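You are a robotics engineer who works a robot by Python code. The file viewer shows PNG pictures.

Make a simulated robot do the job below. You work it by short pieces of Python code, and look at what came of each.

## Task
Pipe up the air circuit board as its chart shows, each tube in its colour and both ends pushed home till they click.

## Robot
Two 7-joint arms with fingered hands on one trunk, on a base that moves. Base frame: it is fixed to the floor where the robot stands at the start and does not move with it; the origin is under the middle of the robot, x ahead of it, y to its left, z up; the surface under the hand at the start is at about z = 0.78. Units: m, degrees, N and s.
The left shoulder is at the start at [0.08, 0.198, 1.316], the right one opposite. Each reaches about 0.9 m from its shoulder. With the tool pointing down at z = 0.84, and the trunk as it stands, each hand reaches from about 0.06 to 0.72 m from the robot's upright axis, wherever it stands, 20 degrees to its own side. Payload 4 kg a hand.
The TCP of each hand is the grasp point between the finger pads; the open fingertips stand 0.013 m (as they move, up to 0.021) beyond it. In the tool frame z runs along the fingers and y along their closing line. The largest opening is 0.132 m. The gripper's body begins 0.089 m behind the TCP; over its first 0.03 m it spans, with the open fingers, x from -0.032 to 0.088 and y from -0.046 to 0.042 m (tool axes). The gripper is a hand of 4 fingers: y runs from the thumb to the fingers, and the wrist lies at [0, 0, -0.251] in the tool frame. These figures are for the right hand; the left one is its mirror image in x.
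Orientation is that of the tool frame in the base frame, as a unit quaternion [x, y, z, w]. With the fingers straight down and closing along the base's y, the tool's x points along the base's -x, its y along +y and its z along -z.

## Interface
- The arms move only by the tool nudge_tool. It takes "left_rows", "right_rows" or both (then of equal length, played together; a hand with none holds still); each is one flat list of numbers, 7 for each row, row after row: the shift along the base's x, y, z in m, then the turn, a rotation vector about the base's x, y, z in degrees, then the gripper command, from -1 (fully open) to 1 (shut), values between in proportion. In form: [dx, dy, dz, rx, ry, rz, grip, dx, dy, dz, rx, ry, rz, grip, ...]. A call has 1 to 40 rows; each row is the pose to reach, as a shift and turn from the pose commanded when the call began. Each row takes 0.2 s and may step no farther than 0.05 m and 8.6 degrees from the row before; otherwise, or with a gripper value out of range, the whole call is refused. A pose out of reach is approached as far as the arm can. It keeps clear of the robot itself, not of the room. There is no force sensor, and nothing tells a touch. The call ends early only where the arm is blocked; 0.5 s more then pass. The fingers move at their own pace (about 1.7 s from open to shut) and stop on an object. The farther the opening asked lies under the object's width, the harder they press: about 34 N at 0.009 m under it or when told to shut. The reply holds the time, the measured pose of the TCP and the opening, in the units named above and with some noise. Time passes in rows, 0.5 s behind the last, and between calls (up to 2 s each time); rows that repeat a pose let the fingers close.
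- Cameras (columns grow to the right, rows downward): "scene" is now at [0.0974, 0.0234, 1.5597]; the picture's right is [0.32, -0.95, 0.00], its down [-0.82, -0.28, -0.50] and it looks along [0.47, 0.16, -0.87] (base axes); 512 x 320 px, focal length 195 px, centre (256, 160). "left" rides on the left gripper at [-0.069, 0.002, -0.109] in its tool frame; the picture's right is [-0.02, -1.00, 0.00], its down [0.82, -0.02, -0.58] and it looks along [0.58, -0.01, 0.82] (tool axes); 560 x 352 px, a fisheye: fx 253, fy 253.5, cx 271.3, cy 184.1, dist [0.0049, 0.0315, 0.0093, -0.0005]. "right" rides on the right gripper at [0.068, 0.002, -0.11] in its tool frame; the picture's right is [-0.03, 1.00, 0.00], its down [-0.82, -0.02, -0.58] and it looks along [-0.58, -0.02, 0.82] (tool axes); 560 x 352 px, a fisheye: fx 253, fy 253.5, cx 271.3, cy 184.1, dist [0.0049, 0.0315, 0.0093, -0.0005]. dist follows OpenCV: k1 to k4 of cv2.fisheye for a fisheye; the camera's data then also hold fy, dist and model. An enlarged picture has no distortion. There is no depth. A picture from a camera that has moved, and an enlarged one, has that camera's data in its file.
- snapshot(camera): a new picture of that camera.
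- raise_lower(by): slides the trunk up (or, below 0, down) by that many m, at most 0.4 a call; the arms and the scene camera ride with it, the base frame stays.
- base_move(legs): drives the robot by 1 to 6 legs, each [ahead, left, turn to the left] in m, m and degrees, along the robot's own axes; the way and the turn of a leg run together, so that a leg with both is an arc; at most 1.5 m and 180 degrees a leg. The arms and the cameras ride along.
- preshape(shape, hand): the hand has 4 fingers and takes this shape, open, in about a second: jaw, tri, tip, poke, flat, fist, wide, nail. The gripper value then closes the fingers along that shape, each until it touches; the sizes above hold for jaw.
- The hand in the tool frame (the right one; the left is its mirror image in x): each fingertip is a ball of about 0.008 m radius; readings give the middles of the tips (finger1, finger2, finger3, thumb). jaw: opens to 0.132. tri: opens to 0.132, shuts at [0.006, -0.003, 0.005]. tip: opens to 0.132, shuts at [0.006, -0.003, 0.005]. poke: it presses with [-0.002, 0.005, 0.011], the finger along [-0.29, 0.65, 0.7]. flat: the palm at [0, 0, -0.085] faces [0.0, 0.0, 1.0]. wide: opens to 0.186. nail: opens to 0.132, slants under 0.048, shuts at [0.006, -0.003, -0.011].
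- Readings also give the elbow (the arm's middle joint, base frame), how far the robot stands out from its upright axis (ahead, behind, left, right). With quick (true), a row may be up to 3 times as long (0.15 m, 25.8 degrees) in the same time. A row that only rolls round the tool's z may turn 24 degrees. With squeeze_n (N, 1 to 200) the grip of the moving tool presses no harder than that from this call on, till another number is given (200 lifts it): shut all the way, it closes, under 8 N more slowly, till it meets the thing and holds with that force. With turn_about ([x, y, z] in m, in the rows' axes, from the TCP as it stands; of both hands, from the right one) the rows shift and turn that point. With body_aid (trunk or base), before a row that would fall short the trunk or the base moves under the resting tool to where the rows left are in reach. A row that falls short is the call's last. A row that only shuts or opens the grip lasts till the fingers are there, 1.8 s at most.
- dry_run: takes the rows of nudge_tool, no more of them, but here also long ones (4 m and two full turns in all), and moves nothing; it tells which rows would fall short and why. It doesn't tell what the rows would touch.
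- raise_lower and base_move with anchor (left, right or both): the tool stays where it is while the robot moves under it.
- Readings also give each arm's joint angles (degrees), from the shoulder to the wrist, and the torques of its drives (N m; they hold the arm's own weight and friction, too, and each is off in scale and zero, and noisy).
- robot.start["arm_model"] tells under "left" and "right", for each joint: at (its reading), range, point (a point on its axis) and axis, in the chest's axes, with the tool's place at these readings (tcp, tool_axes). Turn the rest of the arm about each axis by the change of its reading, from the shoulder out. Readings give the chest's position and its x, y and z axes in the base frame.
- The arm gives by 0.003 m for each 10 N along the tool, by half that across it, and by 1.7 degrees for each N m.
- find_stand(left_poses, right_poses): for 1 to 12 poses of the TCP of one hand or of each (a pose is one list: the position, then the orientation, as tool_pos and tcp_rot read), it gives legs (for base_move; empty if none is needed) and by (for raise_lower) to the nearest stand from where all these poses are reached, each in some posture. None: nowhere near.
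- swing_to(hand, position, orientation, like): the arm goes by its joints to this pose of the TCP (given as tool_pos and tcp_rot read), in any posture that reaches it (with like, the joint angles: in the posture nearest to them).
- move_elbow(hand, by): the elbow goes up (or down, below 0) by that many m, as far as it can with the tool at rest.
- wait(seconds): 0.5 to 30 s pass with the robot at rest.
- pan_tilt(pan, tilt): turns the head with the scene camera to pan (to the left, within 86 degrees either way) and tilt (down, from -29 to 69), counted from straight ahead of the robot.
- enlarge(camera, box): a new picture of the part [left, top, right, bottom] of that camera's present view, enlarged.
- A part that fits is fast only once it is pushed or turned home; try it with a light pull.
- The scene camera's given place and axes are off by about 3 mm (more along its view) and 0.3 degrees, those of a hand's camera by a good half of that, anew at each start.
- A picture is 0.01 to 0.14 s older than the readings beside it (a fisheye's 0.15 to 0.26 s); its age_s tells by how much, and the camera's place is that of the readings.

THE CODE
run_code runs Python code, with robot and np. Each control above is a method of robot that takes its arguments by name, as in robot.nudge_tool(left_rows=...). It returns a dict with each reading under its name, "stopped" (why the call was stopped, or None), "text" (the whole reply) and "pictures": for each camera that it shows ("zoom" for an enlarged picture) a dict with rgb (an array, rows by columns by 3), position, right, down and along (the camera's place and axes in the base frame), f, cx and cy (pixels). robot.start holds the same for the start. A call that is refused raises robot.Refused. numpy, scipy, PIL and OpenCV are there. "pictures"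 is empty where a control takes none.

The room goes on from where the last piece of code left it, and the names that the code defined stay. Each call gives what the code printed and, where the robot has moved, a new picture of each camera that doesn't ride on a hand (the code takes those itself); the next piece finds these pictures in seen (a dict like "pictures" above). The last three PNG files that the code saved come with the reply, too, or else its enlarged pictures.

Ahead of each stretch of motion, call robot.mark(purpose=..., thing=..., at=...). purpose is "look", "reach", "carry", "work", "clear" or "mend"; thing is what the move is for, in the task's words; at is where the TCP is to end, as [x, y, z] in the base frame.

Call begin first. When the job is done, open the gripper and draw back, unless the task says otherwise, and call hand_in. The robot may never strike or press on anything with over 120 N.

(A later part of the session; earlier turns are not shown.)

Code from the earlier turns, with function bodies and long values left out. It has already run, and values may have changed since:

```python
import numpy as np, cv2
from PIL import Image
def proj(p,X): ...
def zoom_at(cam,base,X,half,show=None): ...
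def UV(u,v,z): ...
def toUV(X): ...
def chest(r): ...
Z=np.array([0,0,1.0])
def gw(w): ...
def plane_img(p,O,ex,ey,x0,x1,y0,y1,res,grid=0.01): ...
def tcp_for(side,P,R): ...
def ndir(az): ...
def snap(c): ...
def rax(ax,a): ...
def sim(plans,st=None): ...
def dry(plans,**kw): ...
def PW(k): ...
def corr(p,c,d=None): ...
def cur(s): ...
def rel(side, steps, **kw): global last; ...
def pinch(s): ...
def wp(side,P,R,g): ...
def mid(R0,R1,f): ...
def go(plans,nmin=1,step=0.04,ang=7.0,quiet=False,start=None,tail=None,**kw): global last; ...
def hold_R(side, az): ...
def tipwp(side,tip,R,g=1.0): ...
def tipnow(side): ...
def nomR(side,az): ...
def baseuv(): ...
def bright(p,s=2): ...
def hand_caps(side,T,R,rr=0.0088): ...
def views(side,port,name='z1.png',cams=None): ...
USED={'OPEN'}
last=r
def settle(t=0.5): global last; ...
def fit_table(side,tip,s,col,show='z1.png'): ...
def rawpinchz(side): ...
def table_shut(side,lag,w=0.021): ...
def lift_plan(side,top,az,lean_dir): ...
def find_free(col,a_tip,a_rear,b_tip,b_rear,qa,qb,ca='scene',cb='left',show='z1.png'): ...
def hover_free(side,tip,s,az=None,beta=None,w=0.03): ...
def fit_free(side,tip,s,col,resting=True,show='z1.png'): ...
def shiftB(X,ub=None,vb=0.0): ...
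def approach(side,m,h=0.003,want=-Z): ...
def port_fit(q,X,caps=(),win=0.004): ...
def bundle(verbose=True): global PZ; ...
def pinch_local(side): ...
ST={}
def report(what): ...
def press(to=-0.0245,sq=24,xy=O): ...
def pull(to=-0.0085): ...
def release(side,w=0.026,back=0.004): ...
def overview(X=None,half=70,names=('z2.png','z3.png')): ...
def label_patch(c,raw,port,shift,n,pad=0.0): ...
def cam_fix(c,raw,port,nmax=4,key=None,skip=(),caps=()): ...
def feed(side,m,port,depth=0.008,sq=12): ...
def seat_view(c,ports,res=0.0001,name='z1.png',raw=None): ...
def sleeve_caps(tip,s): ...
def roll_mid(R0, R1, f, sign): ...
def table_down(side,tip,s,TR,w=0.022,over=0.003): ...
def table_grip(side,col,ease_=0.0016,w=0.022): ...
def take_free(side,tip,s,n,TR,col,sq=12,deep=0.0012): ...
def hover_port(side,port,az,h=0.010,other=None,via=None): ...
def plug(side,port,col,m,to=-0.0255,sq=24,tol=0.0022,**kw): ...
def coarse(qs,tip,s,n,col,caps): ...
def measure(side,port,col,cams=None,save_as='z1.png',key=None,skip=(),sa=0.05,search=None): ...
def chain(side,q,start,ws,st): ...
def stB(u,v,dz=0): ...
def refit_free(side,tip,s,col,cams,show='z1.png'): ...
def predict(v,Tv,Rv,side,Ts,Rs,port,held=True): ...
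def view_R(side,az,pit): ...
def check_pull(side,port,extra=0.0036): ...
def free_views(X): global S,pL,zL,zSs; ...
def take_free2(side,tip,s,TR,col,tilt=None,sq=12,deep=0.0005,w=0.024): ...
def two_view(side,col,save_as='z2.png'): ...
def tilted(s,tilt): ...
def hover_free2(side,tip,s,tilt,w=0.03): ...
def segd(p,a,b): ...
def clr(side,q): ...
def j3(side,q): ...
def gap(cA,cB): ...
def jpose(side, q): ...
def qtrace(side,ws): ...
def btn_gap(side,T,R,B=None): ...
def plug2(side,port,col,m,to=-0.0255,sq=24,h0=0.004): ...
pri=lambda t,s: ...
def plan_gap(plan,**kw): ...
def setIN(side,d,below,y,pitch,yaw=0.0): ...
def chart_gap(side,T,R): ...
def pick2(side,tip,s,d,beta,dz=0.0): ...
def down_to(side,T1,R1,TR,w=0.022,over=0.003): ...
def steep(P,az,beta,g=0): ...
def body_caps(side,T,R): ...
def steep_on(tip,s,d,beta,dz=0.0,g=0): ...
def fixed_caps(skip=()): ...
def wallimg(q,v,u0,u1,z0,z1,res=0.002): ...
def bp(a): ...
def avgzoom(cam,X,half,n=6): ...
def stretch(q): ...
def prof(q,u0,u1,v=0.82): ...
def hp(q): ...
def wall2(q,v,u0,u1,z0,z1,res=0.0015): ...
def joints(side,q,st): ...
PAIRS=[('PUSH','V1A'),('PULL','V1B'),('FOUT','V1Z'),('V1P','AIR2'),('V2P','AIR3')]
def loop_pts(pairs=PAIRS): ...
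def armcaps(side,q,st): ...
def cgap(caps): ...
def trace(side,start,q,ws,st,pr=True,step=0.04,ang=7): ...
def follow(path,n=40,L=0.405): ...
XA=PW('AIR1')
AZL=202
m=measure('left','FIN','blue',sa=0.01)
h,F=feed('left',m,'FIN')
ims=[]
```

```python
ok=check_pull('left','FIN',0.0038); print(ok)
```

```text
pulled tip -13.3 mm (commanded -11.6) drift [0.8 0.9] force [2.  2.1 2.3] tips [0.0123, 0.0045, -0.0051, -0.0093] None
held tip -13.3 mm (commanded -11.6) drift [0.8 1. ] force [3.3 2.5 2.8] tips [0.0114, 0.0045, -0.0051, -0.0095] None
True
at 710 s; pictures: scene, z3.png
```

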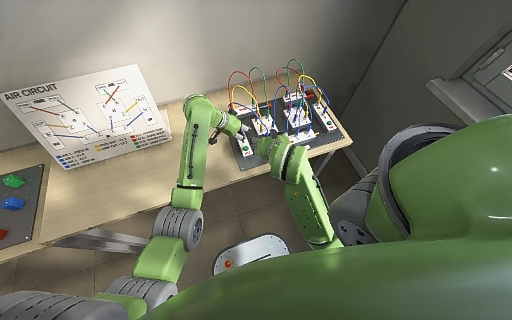

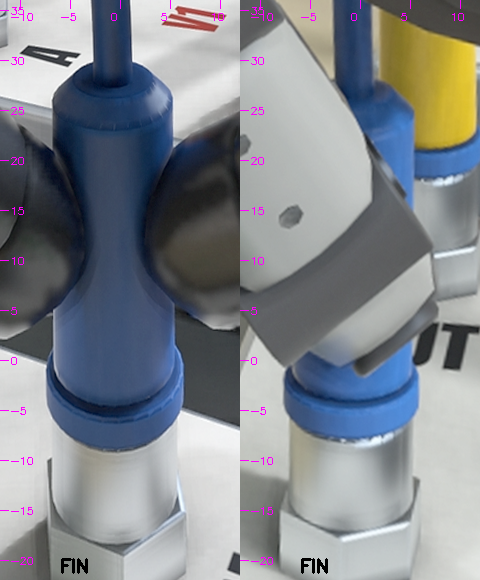

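```python
ST['cmd']+=0.0014; rel('left',[(Z*0.0014,1.0)]); settle(); report('held')
Image.fromarray(np.hstack(seat_view('left',['FIN'],name=None)+seat_view('right',['FIN'],name=None))).save('z3.png')
USED.add('FIN')
for AZR in (-104,-110):
    Rh=hold_R('right',AZR); Th4=tipwp('right',XA+Z*0.004,Rh)[0]; Tin=tipwp('right',XA-Z*0.017,Rh)[0]
    for (u,v,z,az,pit) in [(0.2,0.43,0.88,175,0),(0.2,0.41,0.88,180,0),(0.205,0.40,0.88,183,0),(0.2,0.42,0.885,172,0),(0.2,0.44,0.88,170,0),(0.2,0.39,0.88,186,0)]:
        Rv=rax(-np.cross(ndir(az),Z),pit)*nomR('left',az); Tv=tcp_for('left',UV(u,v,z),Rv)
        print(AZR,(u,v,z,az,pit),predict('left',Tv,Rv,'right',Th4,Rh,'AIR1',held=False),'hands %.3f'%gap(hand_caps('left',Tv,Rv),hand_caps('right',Tin,Rh)),'fixed %.3f'%gap(hand_caps('left',Tv,Rv),fixed_caps()))
```

```text
held tip -12.9 mm (commanded -10.2) drift [1.  1.1] force [3.5 2.2 5. ] tips [0.0114, 0.0045, -0.0051, -0.0095] None
-104 (0.2, 0.43, 0.88, 175, 0) ... ... O.. OOO OOO px [253. 164.] dist 0.292 az 171 el 21 hands 0.074 fixed 0.028
-104 (0.2, 0.41, 0.88, 180, 0) ... ... O.. OOO OOO px [258. 164.] dist 0.290 az 178 el 21 hands 0.068 fixed 0.039
-104 (0.205, 0.4, 0.88, 183, 0) ... ... ... OOO OOO px [260. 162.] dist 0.285 az -179 el 22 hands 0.062 fixed 0.043
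-104 (0.2, 0.42, 0.885, 172, 0) ... ... ... OOO OOO px [269. 160.] dist 0.293 az 172 el 22 hands 0.072 fixed 0.035
-104 (0.2, 0.44, 0.88, 170, 0) ... ... OO. OOO OOO px [257. 165.] dist 0.294 az 167 el 21 hands 0.077 fixed 0.024
-104 (0.2, 0.39, 0.88, 186, 0) ... ... OO. OOO OOO px [261. 164.] dist 0.290 az -176 el 21 hands 0.065 fixed 0.053
-110 (0.2, 0.43, 0.88, 175, 0) ... ... O.. OOO OOO px [253. 164.] dist 0.292 az 171 el 21 hands 0.071 fixed 0.028
-110 (0.2, 0.41, 0.88, 180, 0) ... ... O.. OOO OOO px [258. 164.] dist 0.290 az 178 el 21 hands 0.066 fixed 0.039
-110 (0.205, 0.4, 0.88, 183, 0) ... ... ... OOO OOO px [260. 162.] dist 0.285 az -179 el 22 hands 0.059 fixed 0.043
-110 (0.2, 0.42, 0.885, 172, 0) ... ... ... OOO OOO px [269. 160.] dist 0.293 az 172 el 22 hands 0.070 fixed 0.035
-110 (0.2, 0.44, 0.88, 170, 0) ... ... OO. OOO OOO px [257. 165.] dist 0.294 az 167 el 21 hands 0.074 fixed 0.024
-110 (0.2, 0.39, 0.88, 186, 0) ... ... OO. OOO OOO px [261. 164.] dist 0.290 az -176 el 21 hands 0.063 fixed 0.053
at 711 s; pictures: scene, z3.png
```

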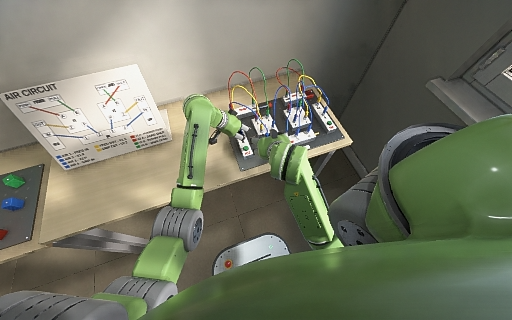

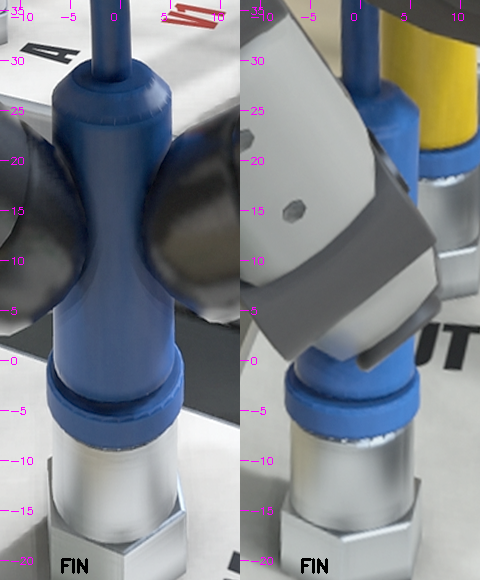

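```python
AZR=-110; Rh=hold_R('right',AZR); Th4=tipwp('right',XA+Z*0.004,Rh)[0]; Tin=tipwp('right',XA-Z*0.017,Rh)[0]
Rv=nomR('left',193); Pv=UV(0.2,0.366,0.88); Tv=tcp_for('left',Pv,Rv)
print(predict('left',Tv,Rv,'right',Th4,Rh,'AIR1',held=False),'hands %.3f'%gap(body_caps('left',Tv,Rv),body_caps('right',Tin,Rh)))
def mkplan():
    p=pinch('left'); RL=cur('left')[1]
    wl=[wp('left',p+ndir(AZL)*0.032+Z*0.008,RL,gw(0.03)),wp('left',UV(0.197,0.42,0.875),nomR('left',198),gw(0.042)),wp('left',Pv,Rv,gw(0.042))]
    t=tipnow('right')
    wr=[tipwp('right',XA+Z*0.05+(t-XA)*np.array([1,1,0])*0.3,Rh),tipwp('right',XA+Z*0.022,Rh)]
    return {'left':wl,'right':wr}
plan=mkplan(); pg=plan_gap(plan,step=0.02,ang=6); print(pg); sim(plan)
assert pg.min()>0.02 and dry(plan,step=0.02,ang=6)
robot.mark(purpose='clear',thing='blue tube end in FEED IN',at=list(Tv.round(3)))
release('left',0.026,0.004)
plan=mkplan()
robot.mark(purpose='carry',thing='blue tube end to AIR 1',at=list(plan['right'][-1][0].round(3)))
go(plan,step=0.02,ang=6); settle()
m=measure('right','AIR1','blue',key='aa',sa=0.05)
```

```text
... ... .OO OOO OOO px [265. 165.] dist 0.292 az -168 el 21 hands 0.050
[0.055 0.05  0.046 0.042 0.049 0.05  0.05  0.05  0.051]
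left 5 [50, 48, 46, 45, 43] [ -22.  -16.   49.   91.   72. -121.  -92.]
right 5 [14, 20, 25, 27, 28] [ -6. -33.  36. 119. 133. 100.  81.]
9 rows: every row is in reach
t 714.8 stopped None base [-0.0293, -0.1367, 17.6] chest z 1.2368
  left uv [0.2098 0.3679 0.8943] w 0.0417 q [-22.0, -21.4, 57.5, 85.0, 69.5, -117.8, -94.5]
  right uv [0.3553 0.3903 0.8698] w 0.002 q [-6.0, -26.9, 25.5, 125.3, 131.5, 103.7, 78.2]
right marks ['AIR1'] shift [ 0.1 -0.1 -0.2] res [0.0] 
left marks ['AIR1'] shift [-0.2 -1.1 -1.1] res [0.01] 
  right d=19.4 below=3.0 y=-0.7 pitch=3.4 yaw=1.4 [22, 40] 0.32 [-0.05 -0.46]
  tip-port mm (u,v,z) [-1.3   0.27 22.22] tilt deg (u,v) [-2.2 -1.7]
at 715 s; pictures: scene, z1.png
```

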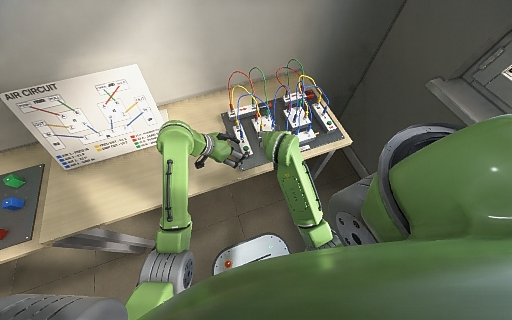

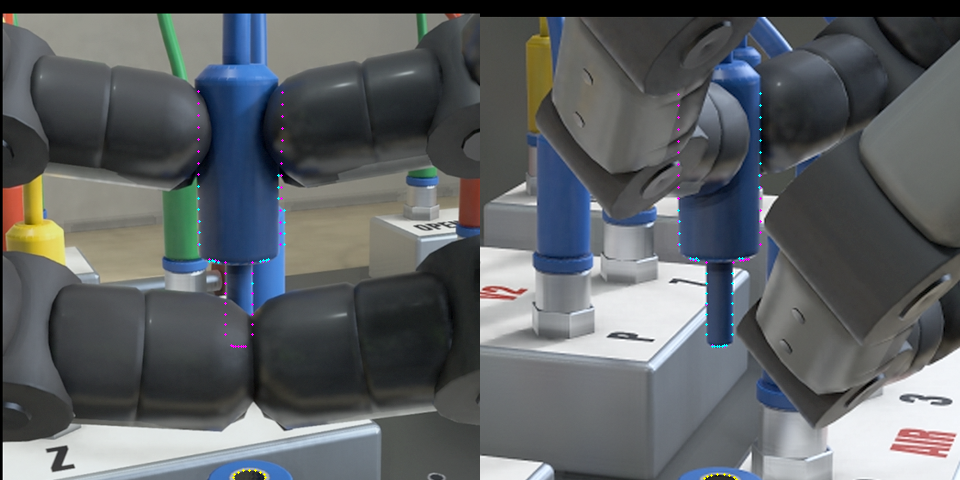

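```python
approach('right',m,h=0.004)
m=measure('right','AIR1','blue',sa=0.01)
```

```text
right marks [] shift [-0.1  0.   0. ] res [] label: match 0.96, sideways 0.1 mm, along 1.1
left marks ['AIR1'] shift [-0.2 -1.  -1.2] res [0.01] 
  right d=19.6 below=2.4 y=-0.1 pitch=1.7 yaw=-0.1 [21, 38] 0.54 [-1.35 -2.43]
  tip-port mm (u,v,z) [ 0.58 -0.03  3.28] tilt deg (u,v) [1.7 1.1]
at 717 s; pictures: scene, z1.png
```

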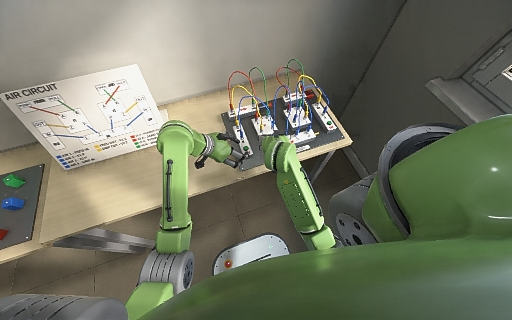

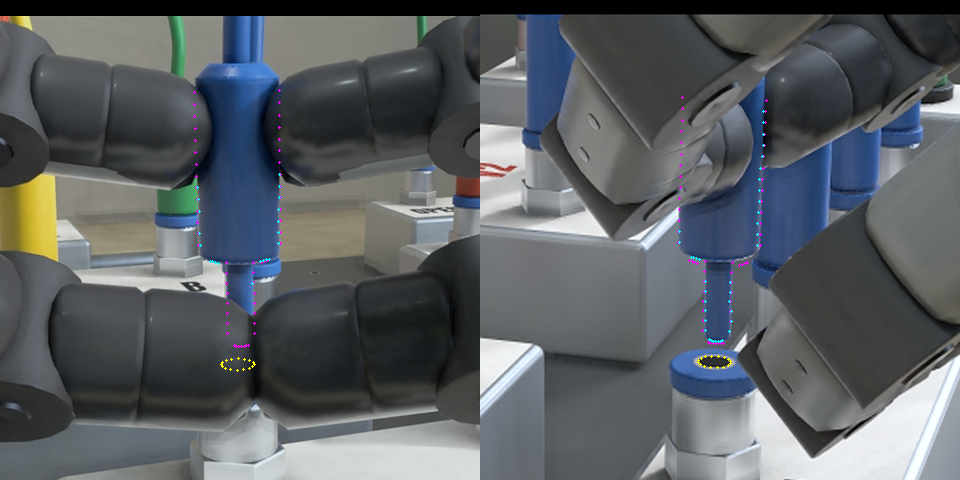

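```python
h,F=feed('right',m,'AIR1')
if h<=-0.0028:
    press(-0.0255,26); settle(); report('settled')
views('right','AIR1','z2.png')
Image.fromarray(np.hstack(seat_view('left',['AIR1'],name=None)+seat_view('right',['AIR1'],name=None))).save('z1.png')
```

```text
fed tip -6.0 mm (commanded -8.0) drift [-0.3 -0.5] force [ 0.  -1.8 -3.4] tips [0.0041, 0.0102, -0.0108, -0.0069] None
pressed tip -17.4 mm (commanded -25.5) drift [0.3 2.8] force [ -2.5  -1.7 -17.7] tips [0.0041, 0.0115, -0.0117, -0.0058] None
settled tip -17.4 mm (commanded -25.5) drift [0.3 2.8] force [ -2.8  -4.8 -15.7] tips [0.0041, 0.0115, -0.0117, -0.0058] None
at 720 s; pictures: scene, z2.png, z1.png
```

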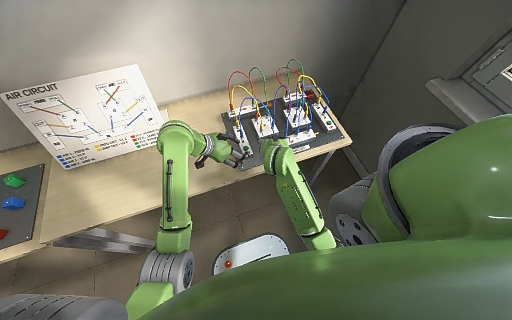

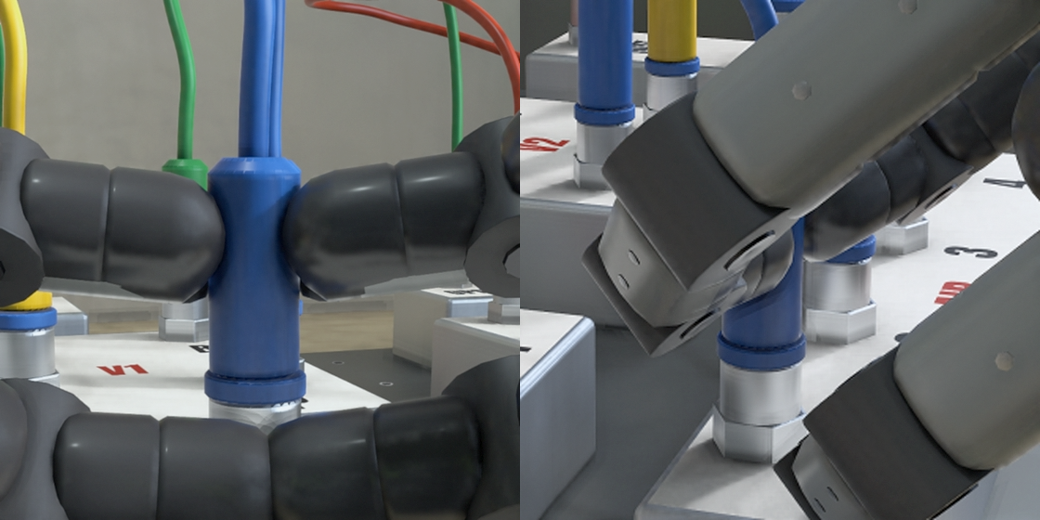

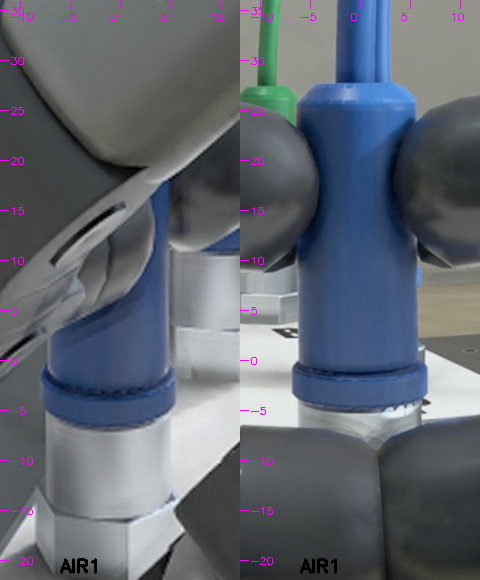

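```python
ok=check_pull('right','AIR1',0.004); print(ok)
```

```text
pulled tip -14.9 mm (commanded -13.4) drift [ 1.2 -0.2] force [-1.1 -3.3  4.6] tips [0.0041, 0.0107, -0.0114, -0.0058] None
held tip -14.8 mm (commanded -13.4) drift [ 1.2 -0.3] force [-0.3 -1.1  4.8] tips [0.0041, 0.0107, -0.0114, -0.0058] None
True
at 722 s; pictures: scene, z3.png
```

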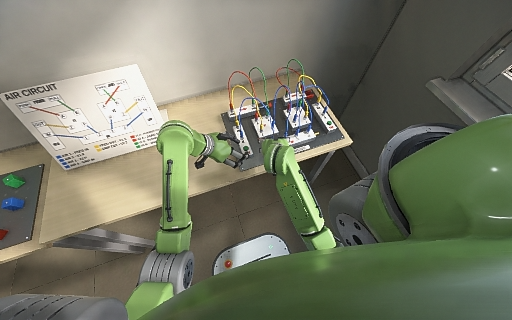

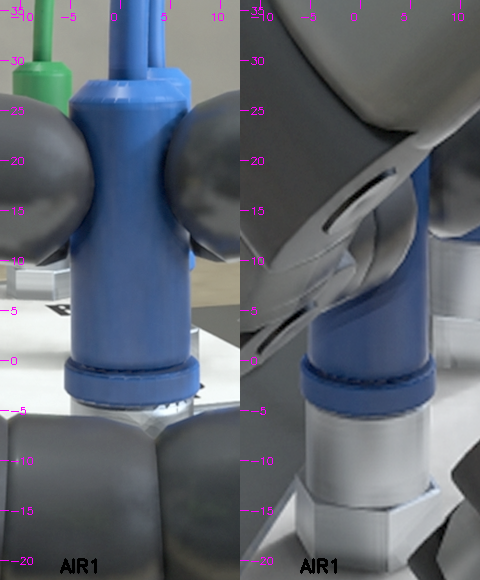

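```python
USED.add('AIR1')
PAIRS2=PAIRS+[('FIN','AIR1')]; LP=loop_pts(PAIRS2)
def mkplan():
    T,R=cur('right'); p=pinch('right'); w=-R.apply([0,0,1])
    wr=[wp('right',p+w*0.025,R,gw(0.024)),wp('right',UV(0.355,0.338,0.915),rax(-np.cross(ndir(-112),Z),-4)*nomR('right',-112),-1.0)]
    wl=[wp('left',UV(0.13,0.39,0.90),nomR('left',198),-1.0)]
    return {'left':wl,'right':wr}
plan=mkplan(); q,rows,e=trace('right',cur('right'),last['right_joint angles'],plan['right'],chest(last),step=0.02); sim(plan)
assert rows[:,0].min()>5 and dry(plan,step=0.02)
robot.mark(purpose='clear',thing='blue tube end in AIR 1',at=list(plan['right'][-1][0].round(3)))
release('right',0.02,0.004)
plan=mkplan(); w_=plan['right'][1]; plan['right']=[plan['right'][0],(w_[0]+(plan['right'][0][0]-w_[0])*0.35,mid(plan['right'][0][1],w_[1],0.65),gw(0.035)),w_]
go(plan,step=0.02); settle(1.0)
overview(UV(0.43,0.5,0.9),62)
```

```text
marg [27, 26, 24, 22, 21, 20]
  loops [5, 15, 26, 37, 46, 50]
  wall [402, 413, 426, 439, 448, 452]
  chart [382, 388, 401, 415, 424, 428]
  q1 [-9, -10, -10, -9, -8, -8]
  q2 [-32, -36, -39, -40, -41, -42]
  q4 [120, 121, 123, 125, 126, 127]
left 3 [39, 39, 36] [ -10.  -19.   54.   90.   79. -128.  -90.]
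right 3 [23, 22, 20] [ -8. -42.  42. 127. 125. 116.  74.]
6 rows: every row is in reach
t 724.8 stopped None base [-0.0293, -0.1367, 17.6] chest z 1.2371
  left uv [0.1402 0.3971 0.9156] w 0.1198 q [-10.5, -23.2, 62.5, 84.3, 77.4, -125.5, -93.7]
  right uv [0.3498 0.3306 0.8974] w 0.098 q [-8.4, -35.8, 33.3, 132.6, 122.1, 119.8, 71.2]
at 726 s; pictures: scene, z2.png, z3.png
```

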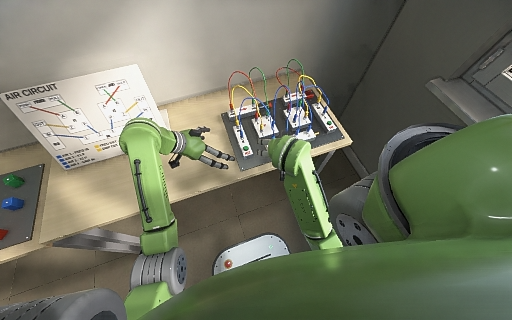

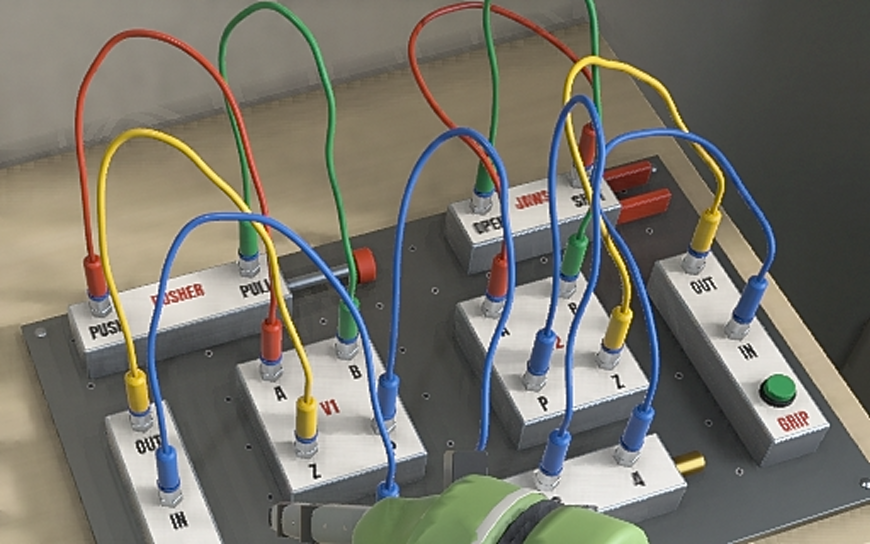

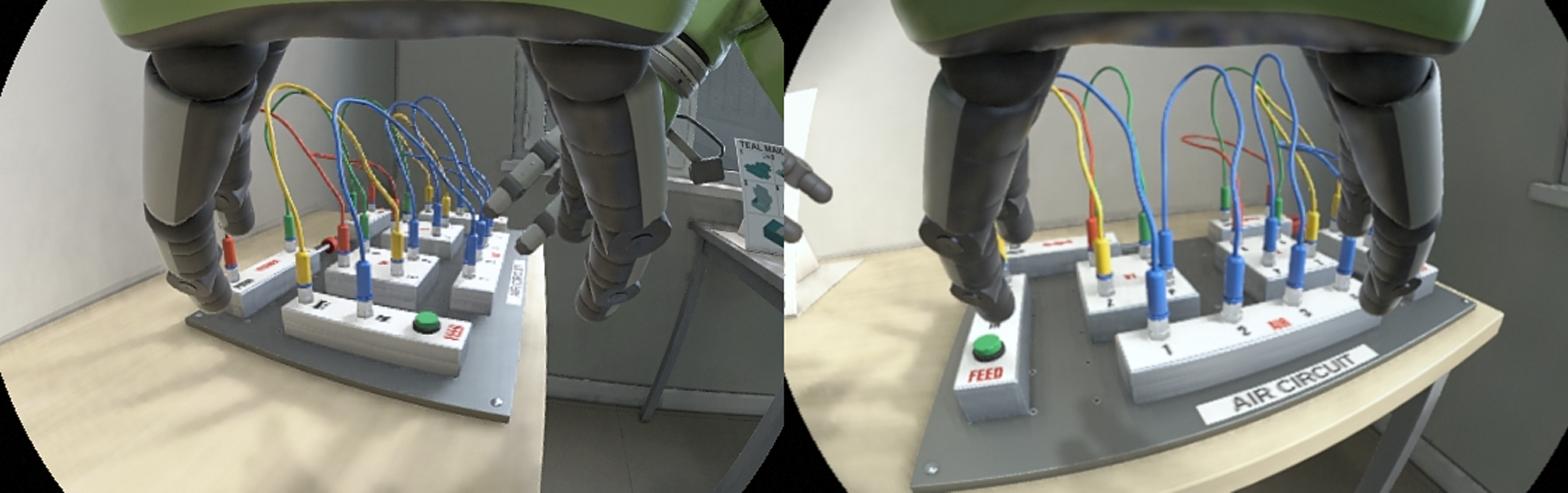

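```python
names=['FIN','FOUT','PUSH','PULL','V1A','V1B','V1Z','V1P','AIR1','AIR2','AIR3','AIR4','V2P','V2Z','V2A','V2B','OPEN','SHUT','GOUT','GIN']
def seats(c,ports,n=3):
    p=snap(c); ims=[]
    for port in ports:
        X=PW(port); dist=np.linalg.norm(X-p['position']); uv=proj(p,X); H,W=p['rgb'].shape[:2]
        if not(10<uv[0]<W-10 and 6<uv[1]<H-6): ims.append(np.zeros((480,200,3),np.uint8)); continue
        half=22 if c=='scene' else float(np.clip(253*0.03/dist,20,70))
        zs=[zoom_at(c,p,X+Z*0.006,half) for i in range(n)]; q=corr(zs[0],c); q['rgb']=np.mean([z['rgb'] for z in zs],0).astype(np.uint8)
        w=X-q['position']; ex=np.cross(w,Z); ex/=np.linalg.norm(ex)
        im=np.clip((plane_img(q,X,ex,Z,-0.012,0.012,-0.022,0.036,0.00012,0)/255.)**0.65*255,0,255).astype(np.uint8); im=np.ascontiguousarray(cv2.resize(im,(200,480)))
        cv2.putText(im,port,(60,470),0,0.7,(255,0,255),2); ims.append(im)
    return np.vstack([np.hstack(ims[:10]),np.hstack(ims[10:])])
for c,f in (('right','z1.png'),('left','z2.png'),('scene','z3.png')):
    Image.fromarray(seats(c,names,2)).save(f)
```

```text
at 726 s; pictures: z1.png, z2.png, z3.png
```

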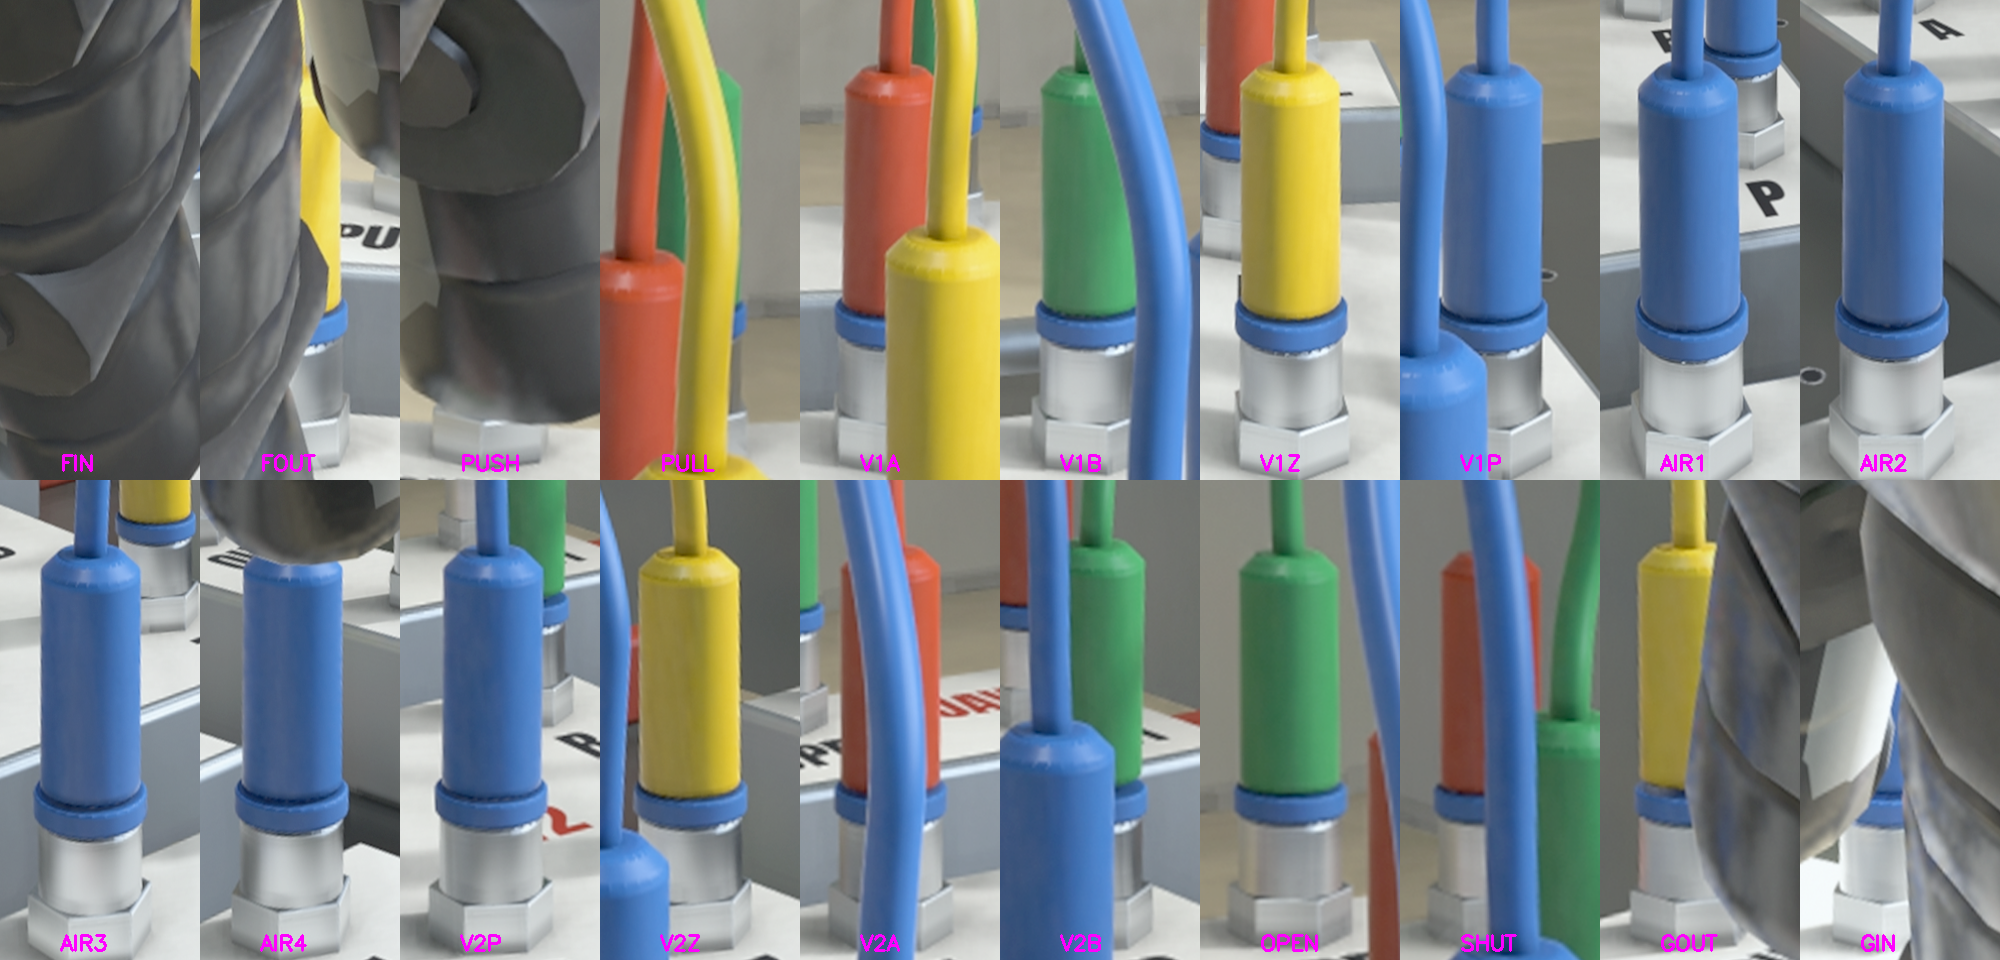

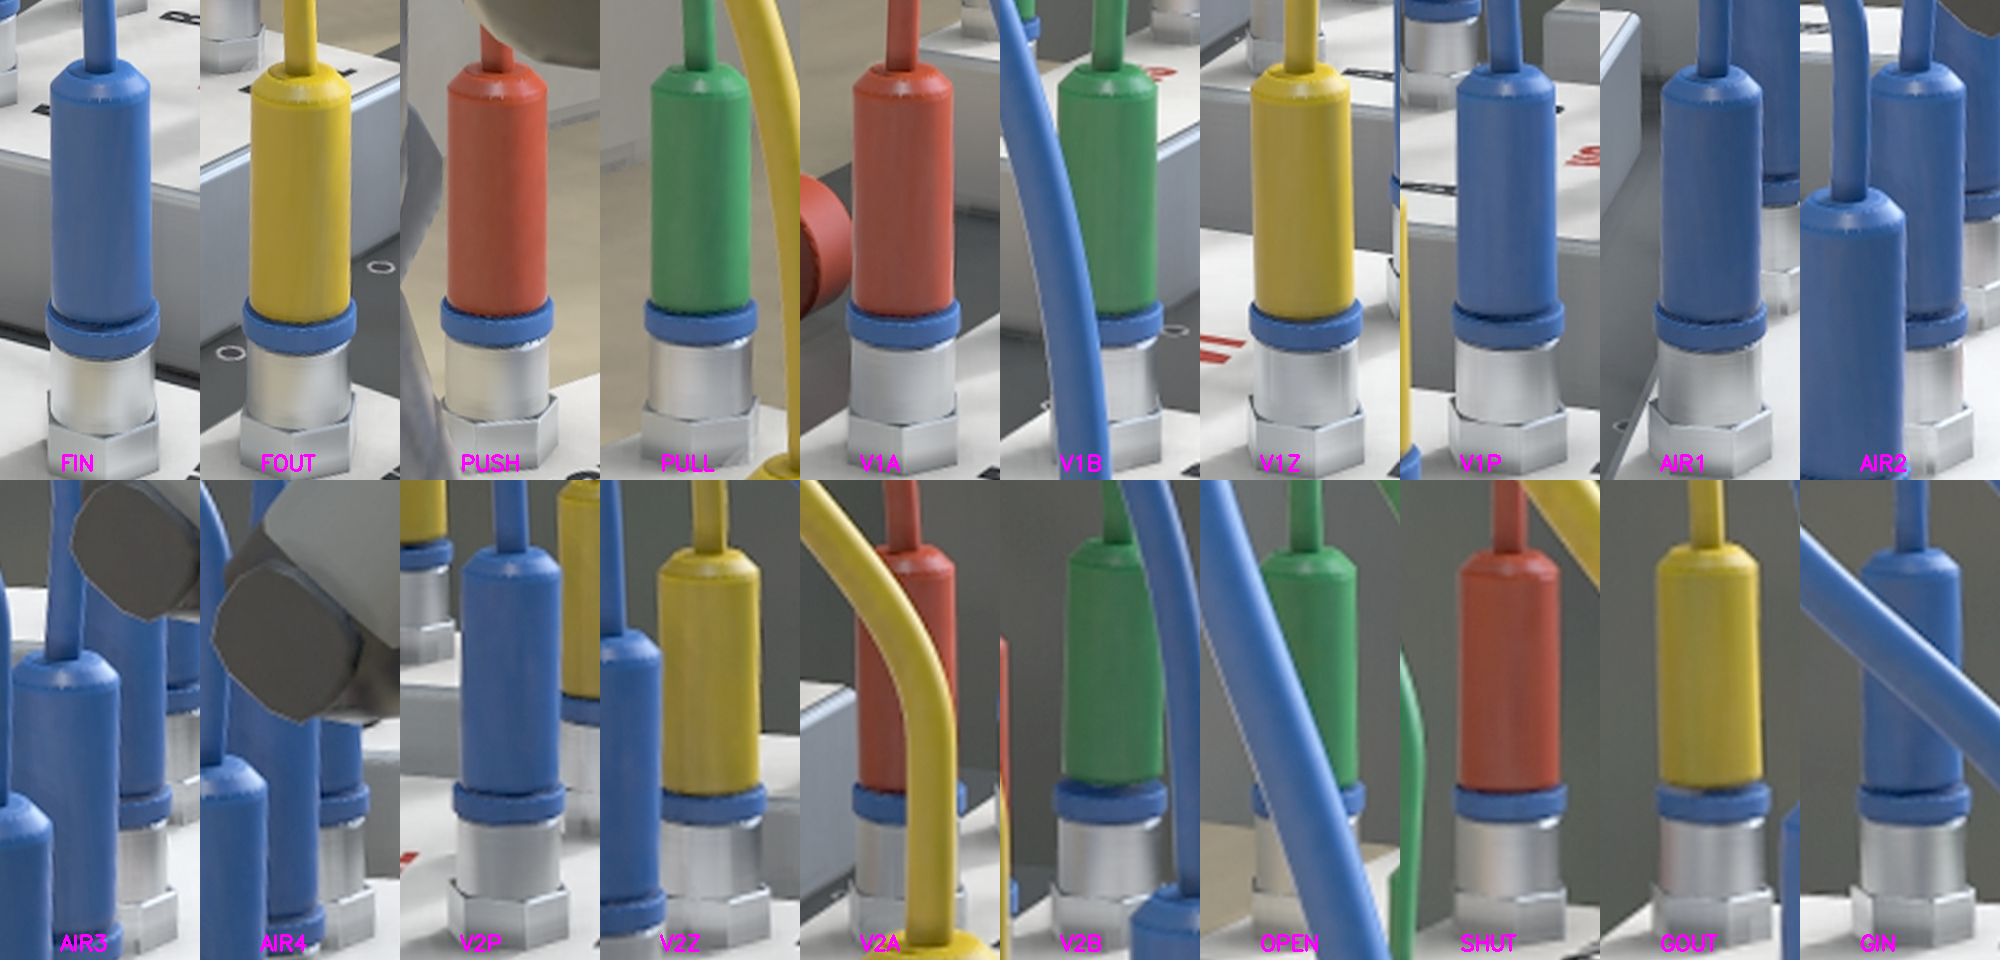

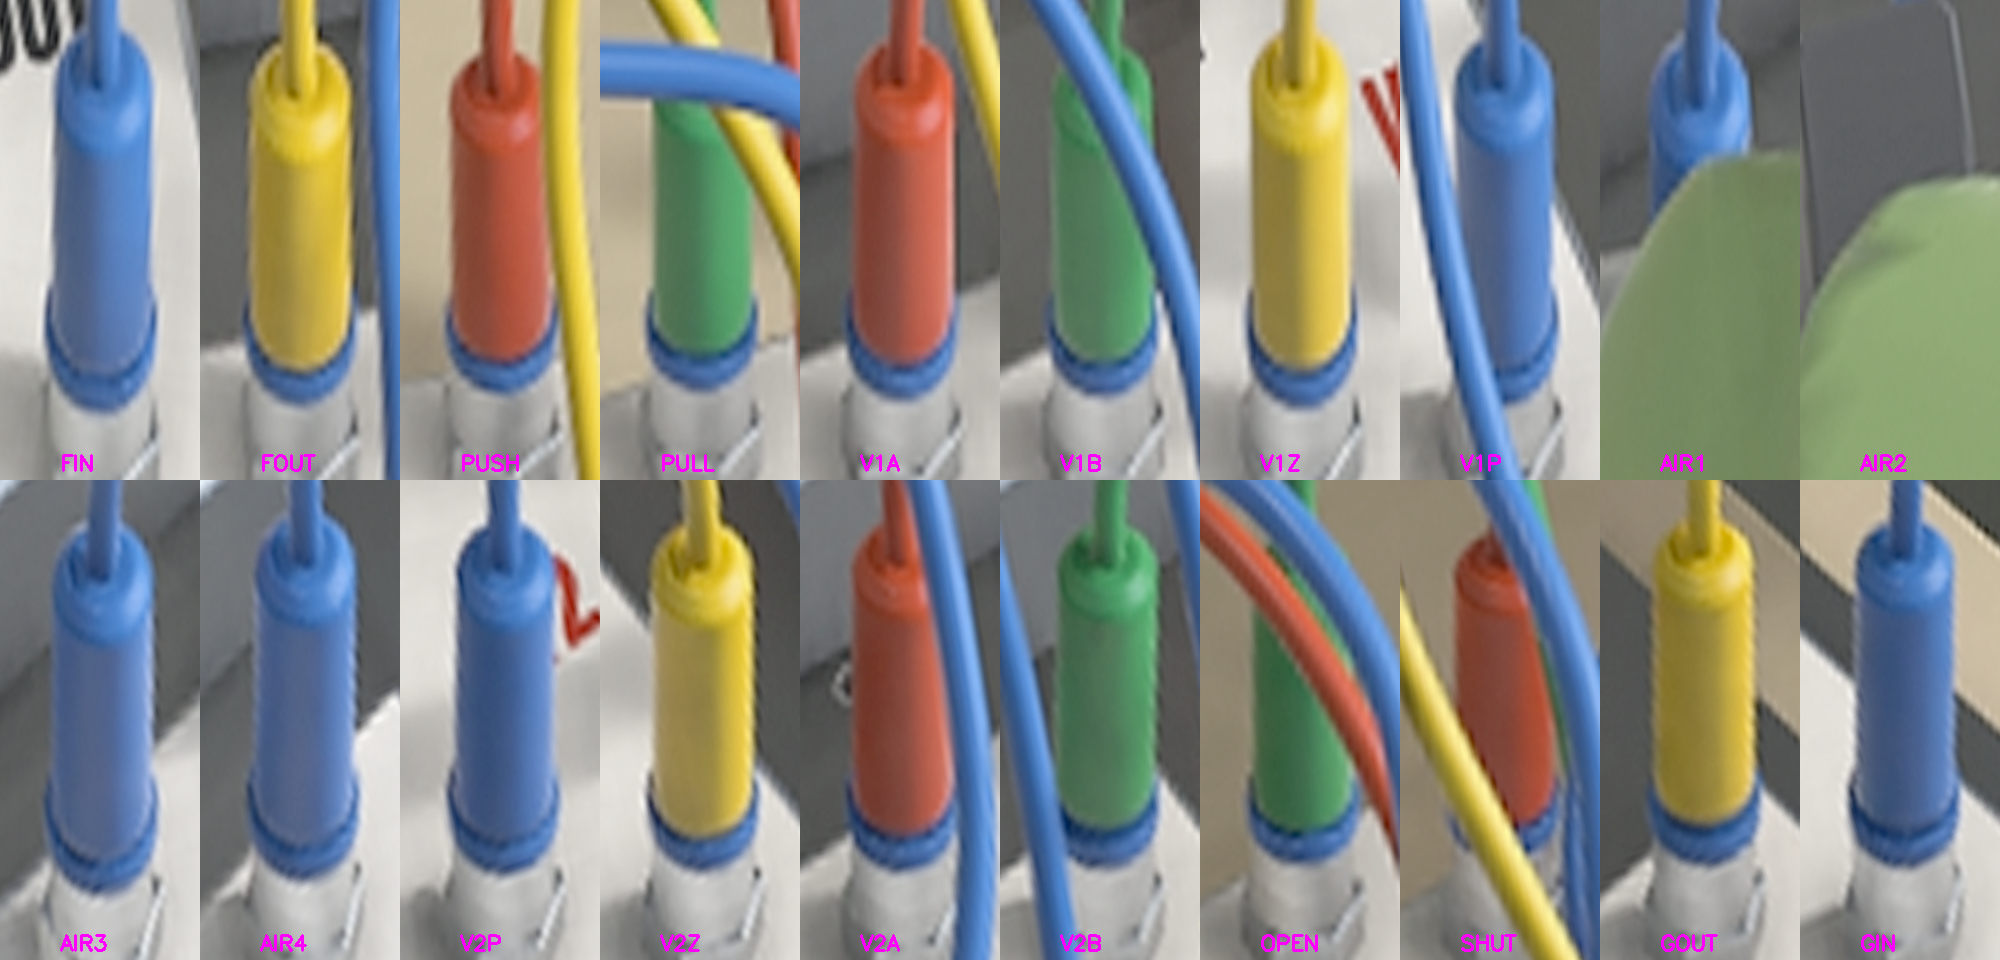

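```python
def seats2(c,ports,n=5,z0=-0.008,z1=0.033,res=0.00007):
    p=snap(c); ims=[]
    for port in ports:
        X=PW(port); dist=np.linalg.norm(X-p['position'])
        half=16 if c=='scene' else float(np.clip(253*0.024/dist,14,70))
        zs=[zoom_at(c,p,X+Z*0.012,half) for i in range(n)]; q=corr(zs[0],c); q['rgb']=np.mean([z['rgb'] for z in zs],0).astype(np.uint8)
        w=X-q['position']; ex=np.cross(w,Z); ex/=np.linalg.norm(ex)
        im=np.clip((plane_img(q,X,ex,Z,-0.009,0.009,z0,z1,res,0.002)/255.)**0.6*255,0,255).astype(np.uint8); im=np.ascontiguousarray(im)
        cv2.putText(im,port,(90,im.shape[0]-10),0,0.7,(255,0,255),2); ims.append(im)
    return np.hstack(ims)
Image.fromarray(np.vstack([seats2(c,['V2Z','V2B','OPEN','SHUT','GOUT','GIN','V2P']) for c in ('left','right')])).save('z1.png')
```

```text
at 726 s; pictures: z1.png
```

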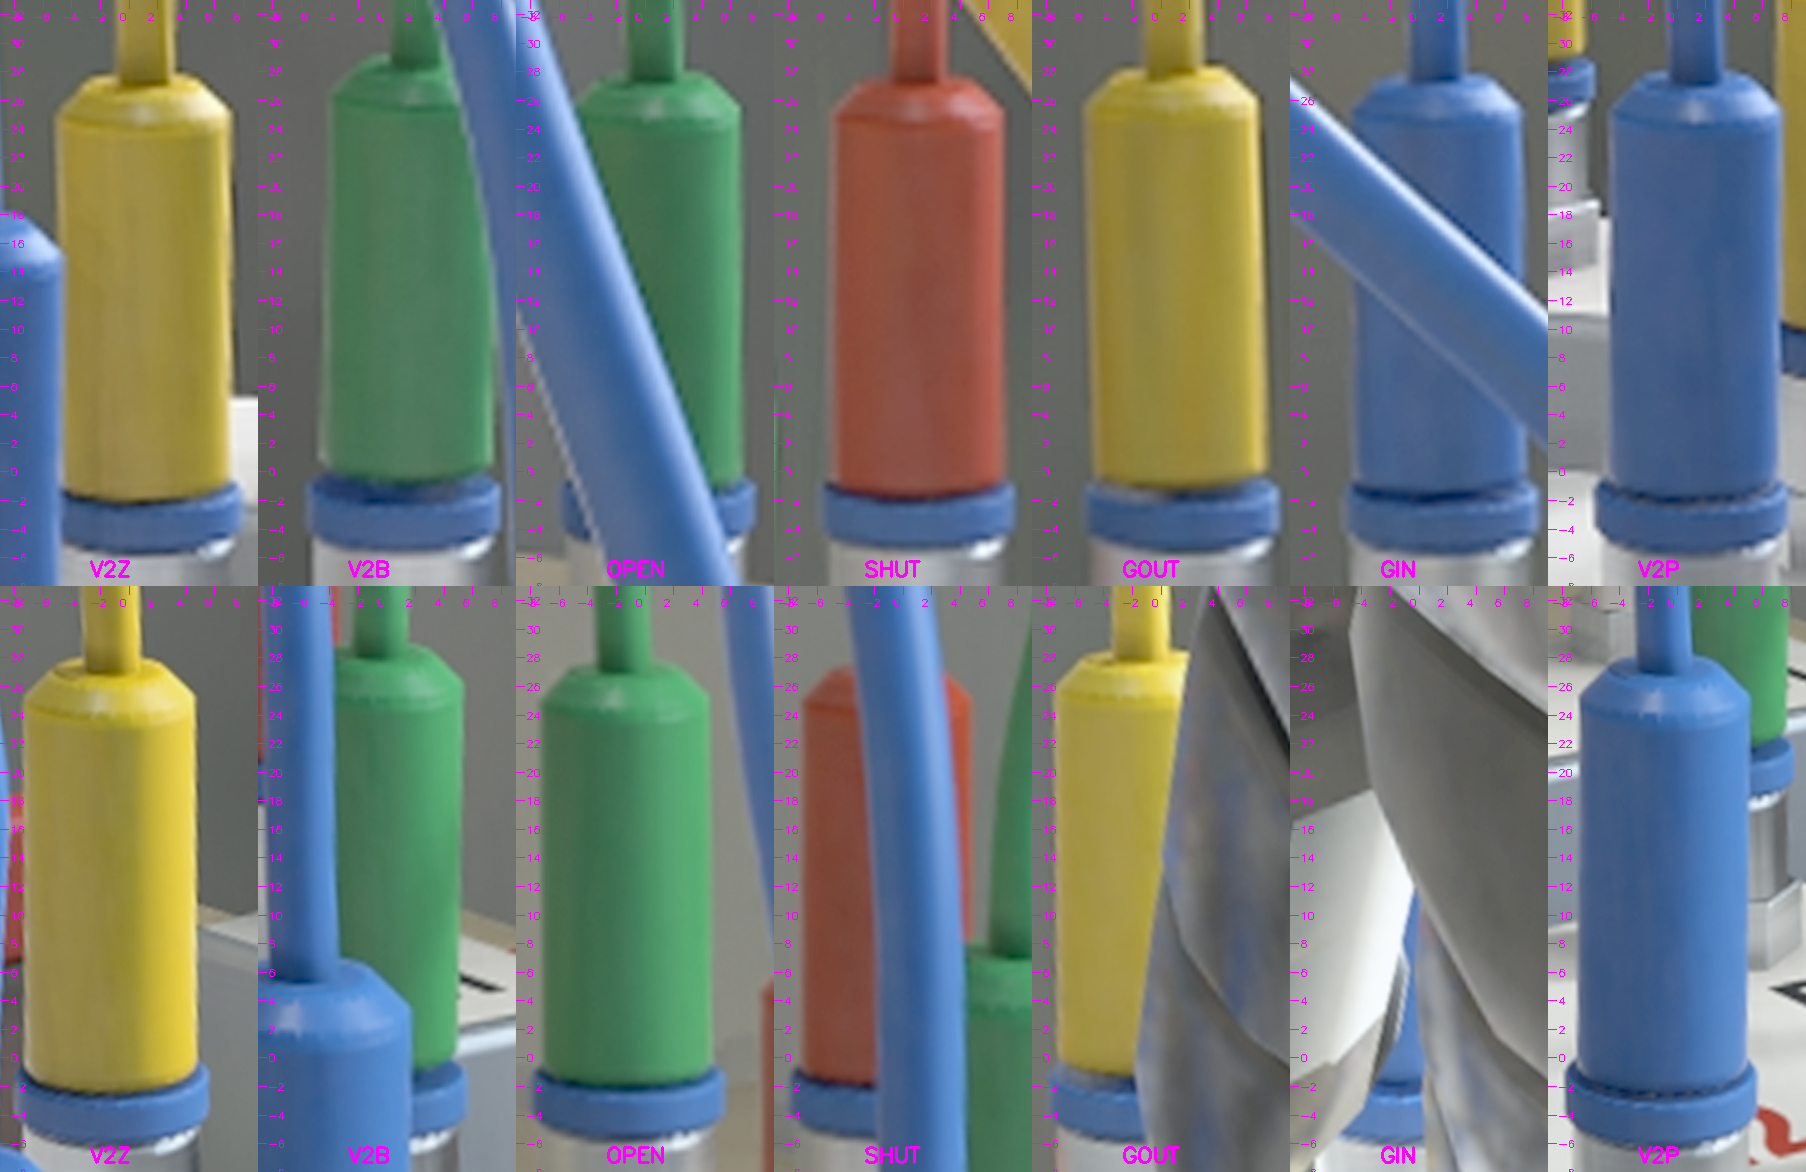

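```python
for k in names: print(k,toUV(PW(k)).round(4))
print(baseuv(),last['robot x, y, heading'])
XC=UV(0.53,0.53,0.925)
qA=avgzoom('scene',XC,46,3); qB=avgzoom('left',XC,62,3); qC=avgzoom('right',XC,88,3)
for q,f in ((qA,'z1.png'),(qB,'z2.png'),(qC,'z3.png')):
    im=np.clip((q['rgb']/255.)**0.75*255,0,255).astype(np.uint8); print(im.shape,toUV(q['position']).round(3))
    Image.fromarray(cv2.resize(im,None,fx=2,fy=2,interpolation=cv2.INTER_CUBIC)).save(f)
```

```text
FIN [0.2513 0.4654 0.8335]
FOUT [0.2528 0.5233 0.8335]
PUSH [0.2572 0.6182 0.8335]
PULL [0.3572 0.6155 0.8335]
V1A [0.34   0.5311 0.8335]
V1B [0.3898 0.5298 0.8335]
V1Z [0.3384 0.4691 0.8335]
V1P [0.3884 0.4679 0.8335]
AIR1 [0.3586 0.3986 0.8335]
AIR2 [0.4105 0.3973 0.8335]
AIR3 [0.4632 0.3964 0.8335]
AIR4 [0.5145 0.3945 0.8335]
V2P [0.4881 0.465  0.8335]
V2Z [0.5382 0.4637 0.8335]
V2A [0.4899 0.5272 0.8335]
V2B [0.5398 0.5259 0.8335]
OPEN [0.521  0.6114 0.8335]
SHUT [0.593  0.6095 0.8335]
GOUT [0.6265 0.5137 0.8335]
GIN [0.625  0.4557 0.8335]
[ 0.12033882 -0.07116143] [-0.0293, -0.1367, 17.6]
(320, 512, 3) [0.144 0.02  1.481]
(560, 560, 3) [0.022 0.356 0.959]
(560, 560, 3) [0.302 0.218 0.944]
at 726 s; pictures: z1.png, z2.png, z3.png
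```

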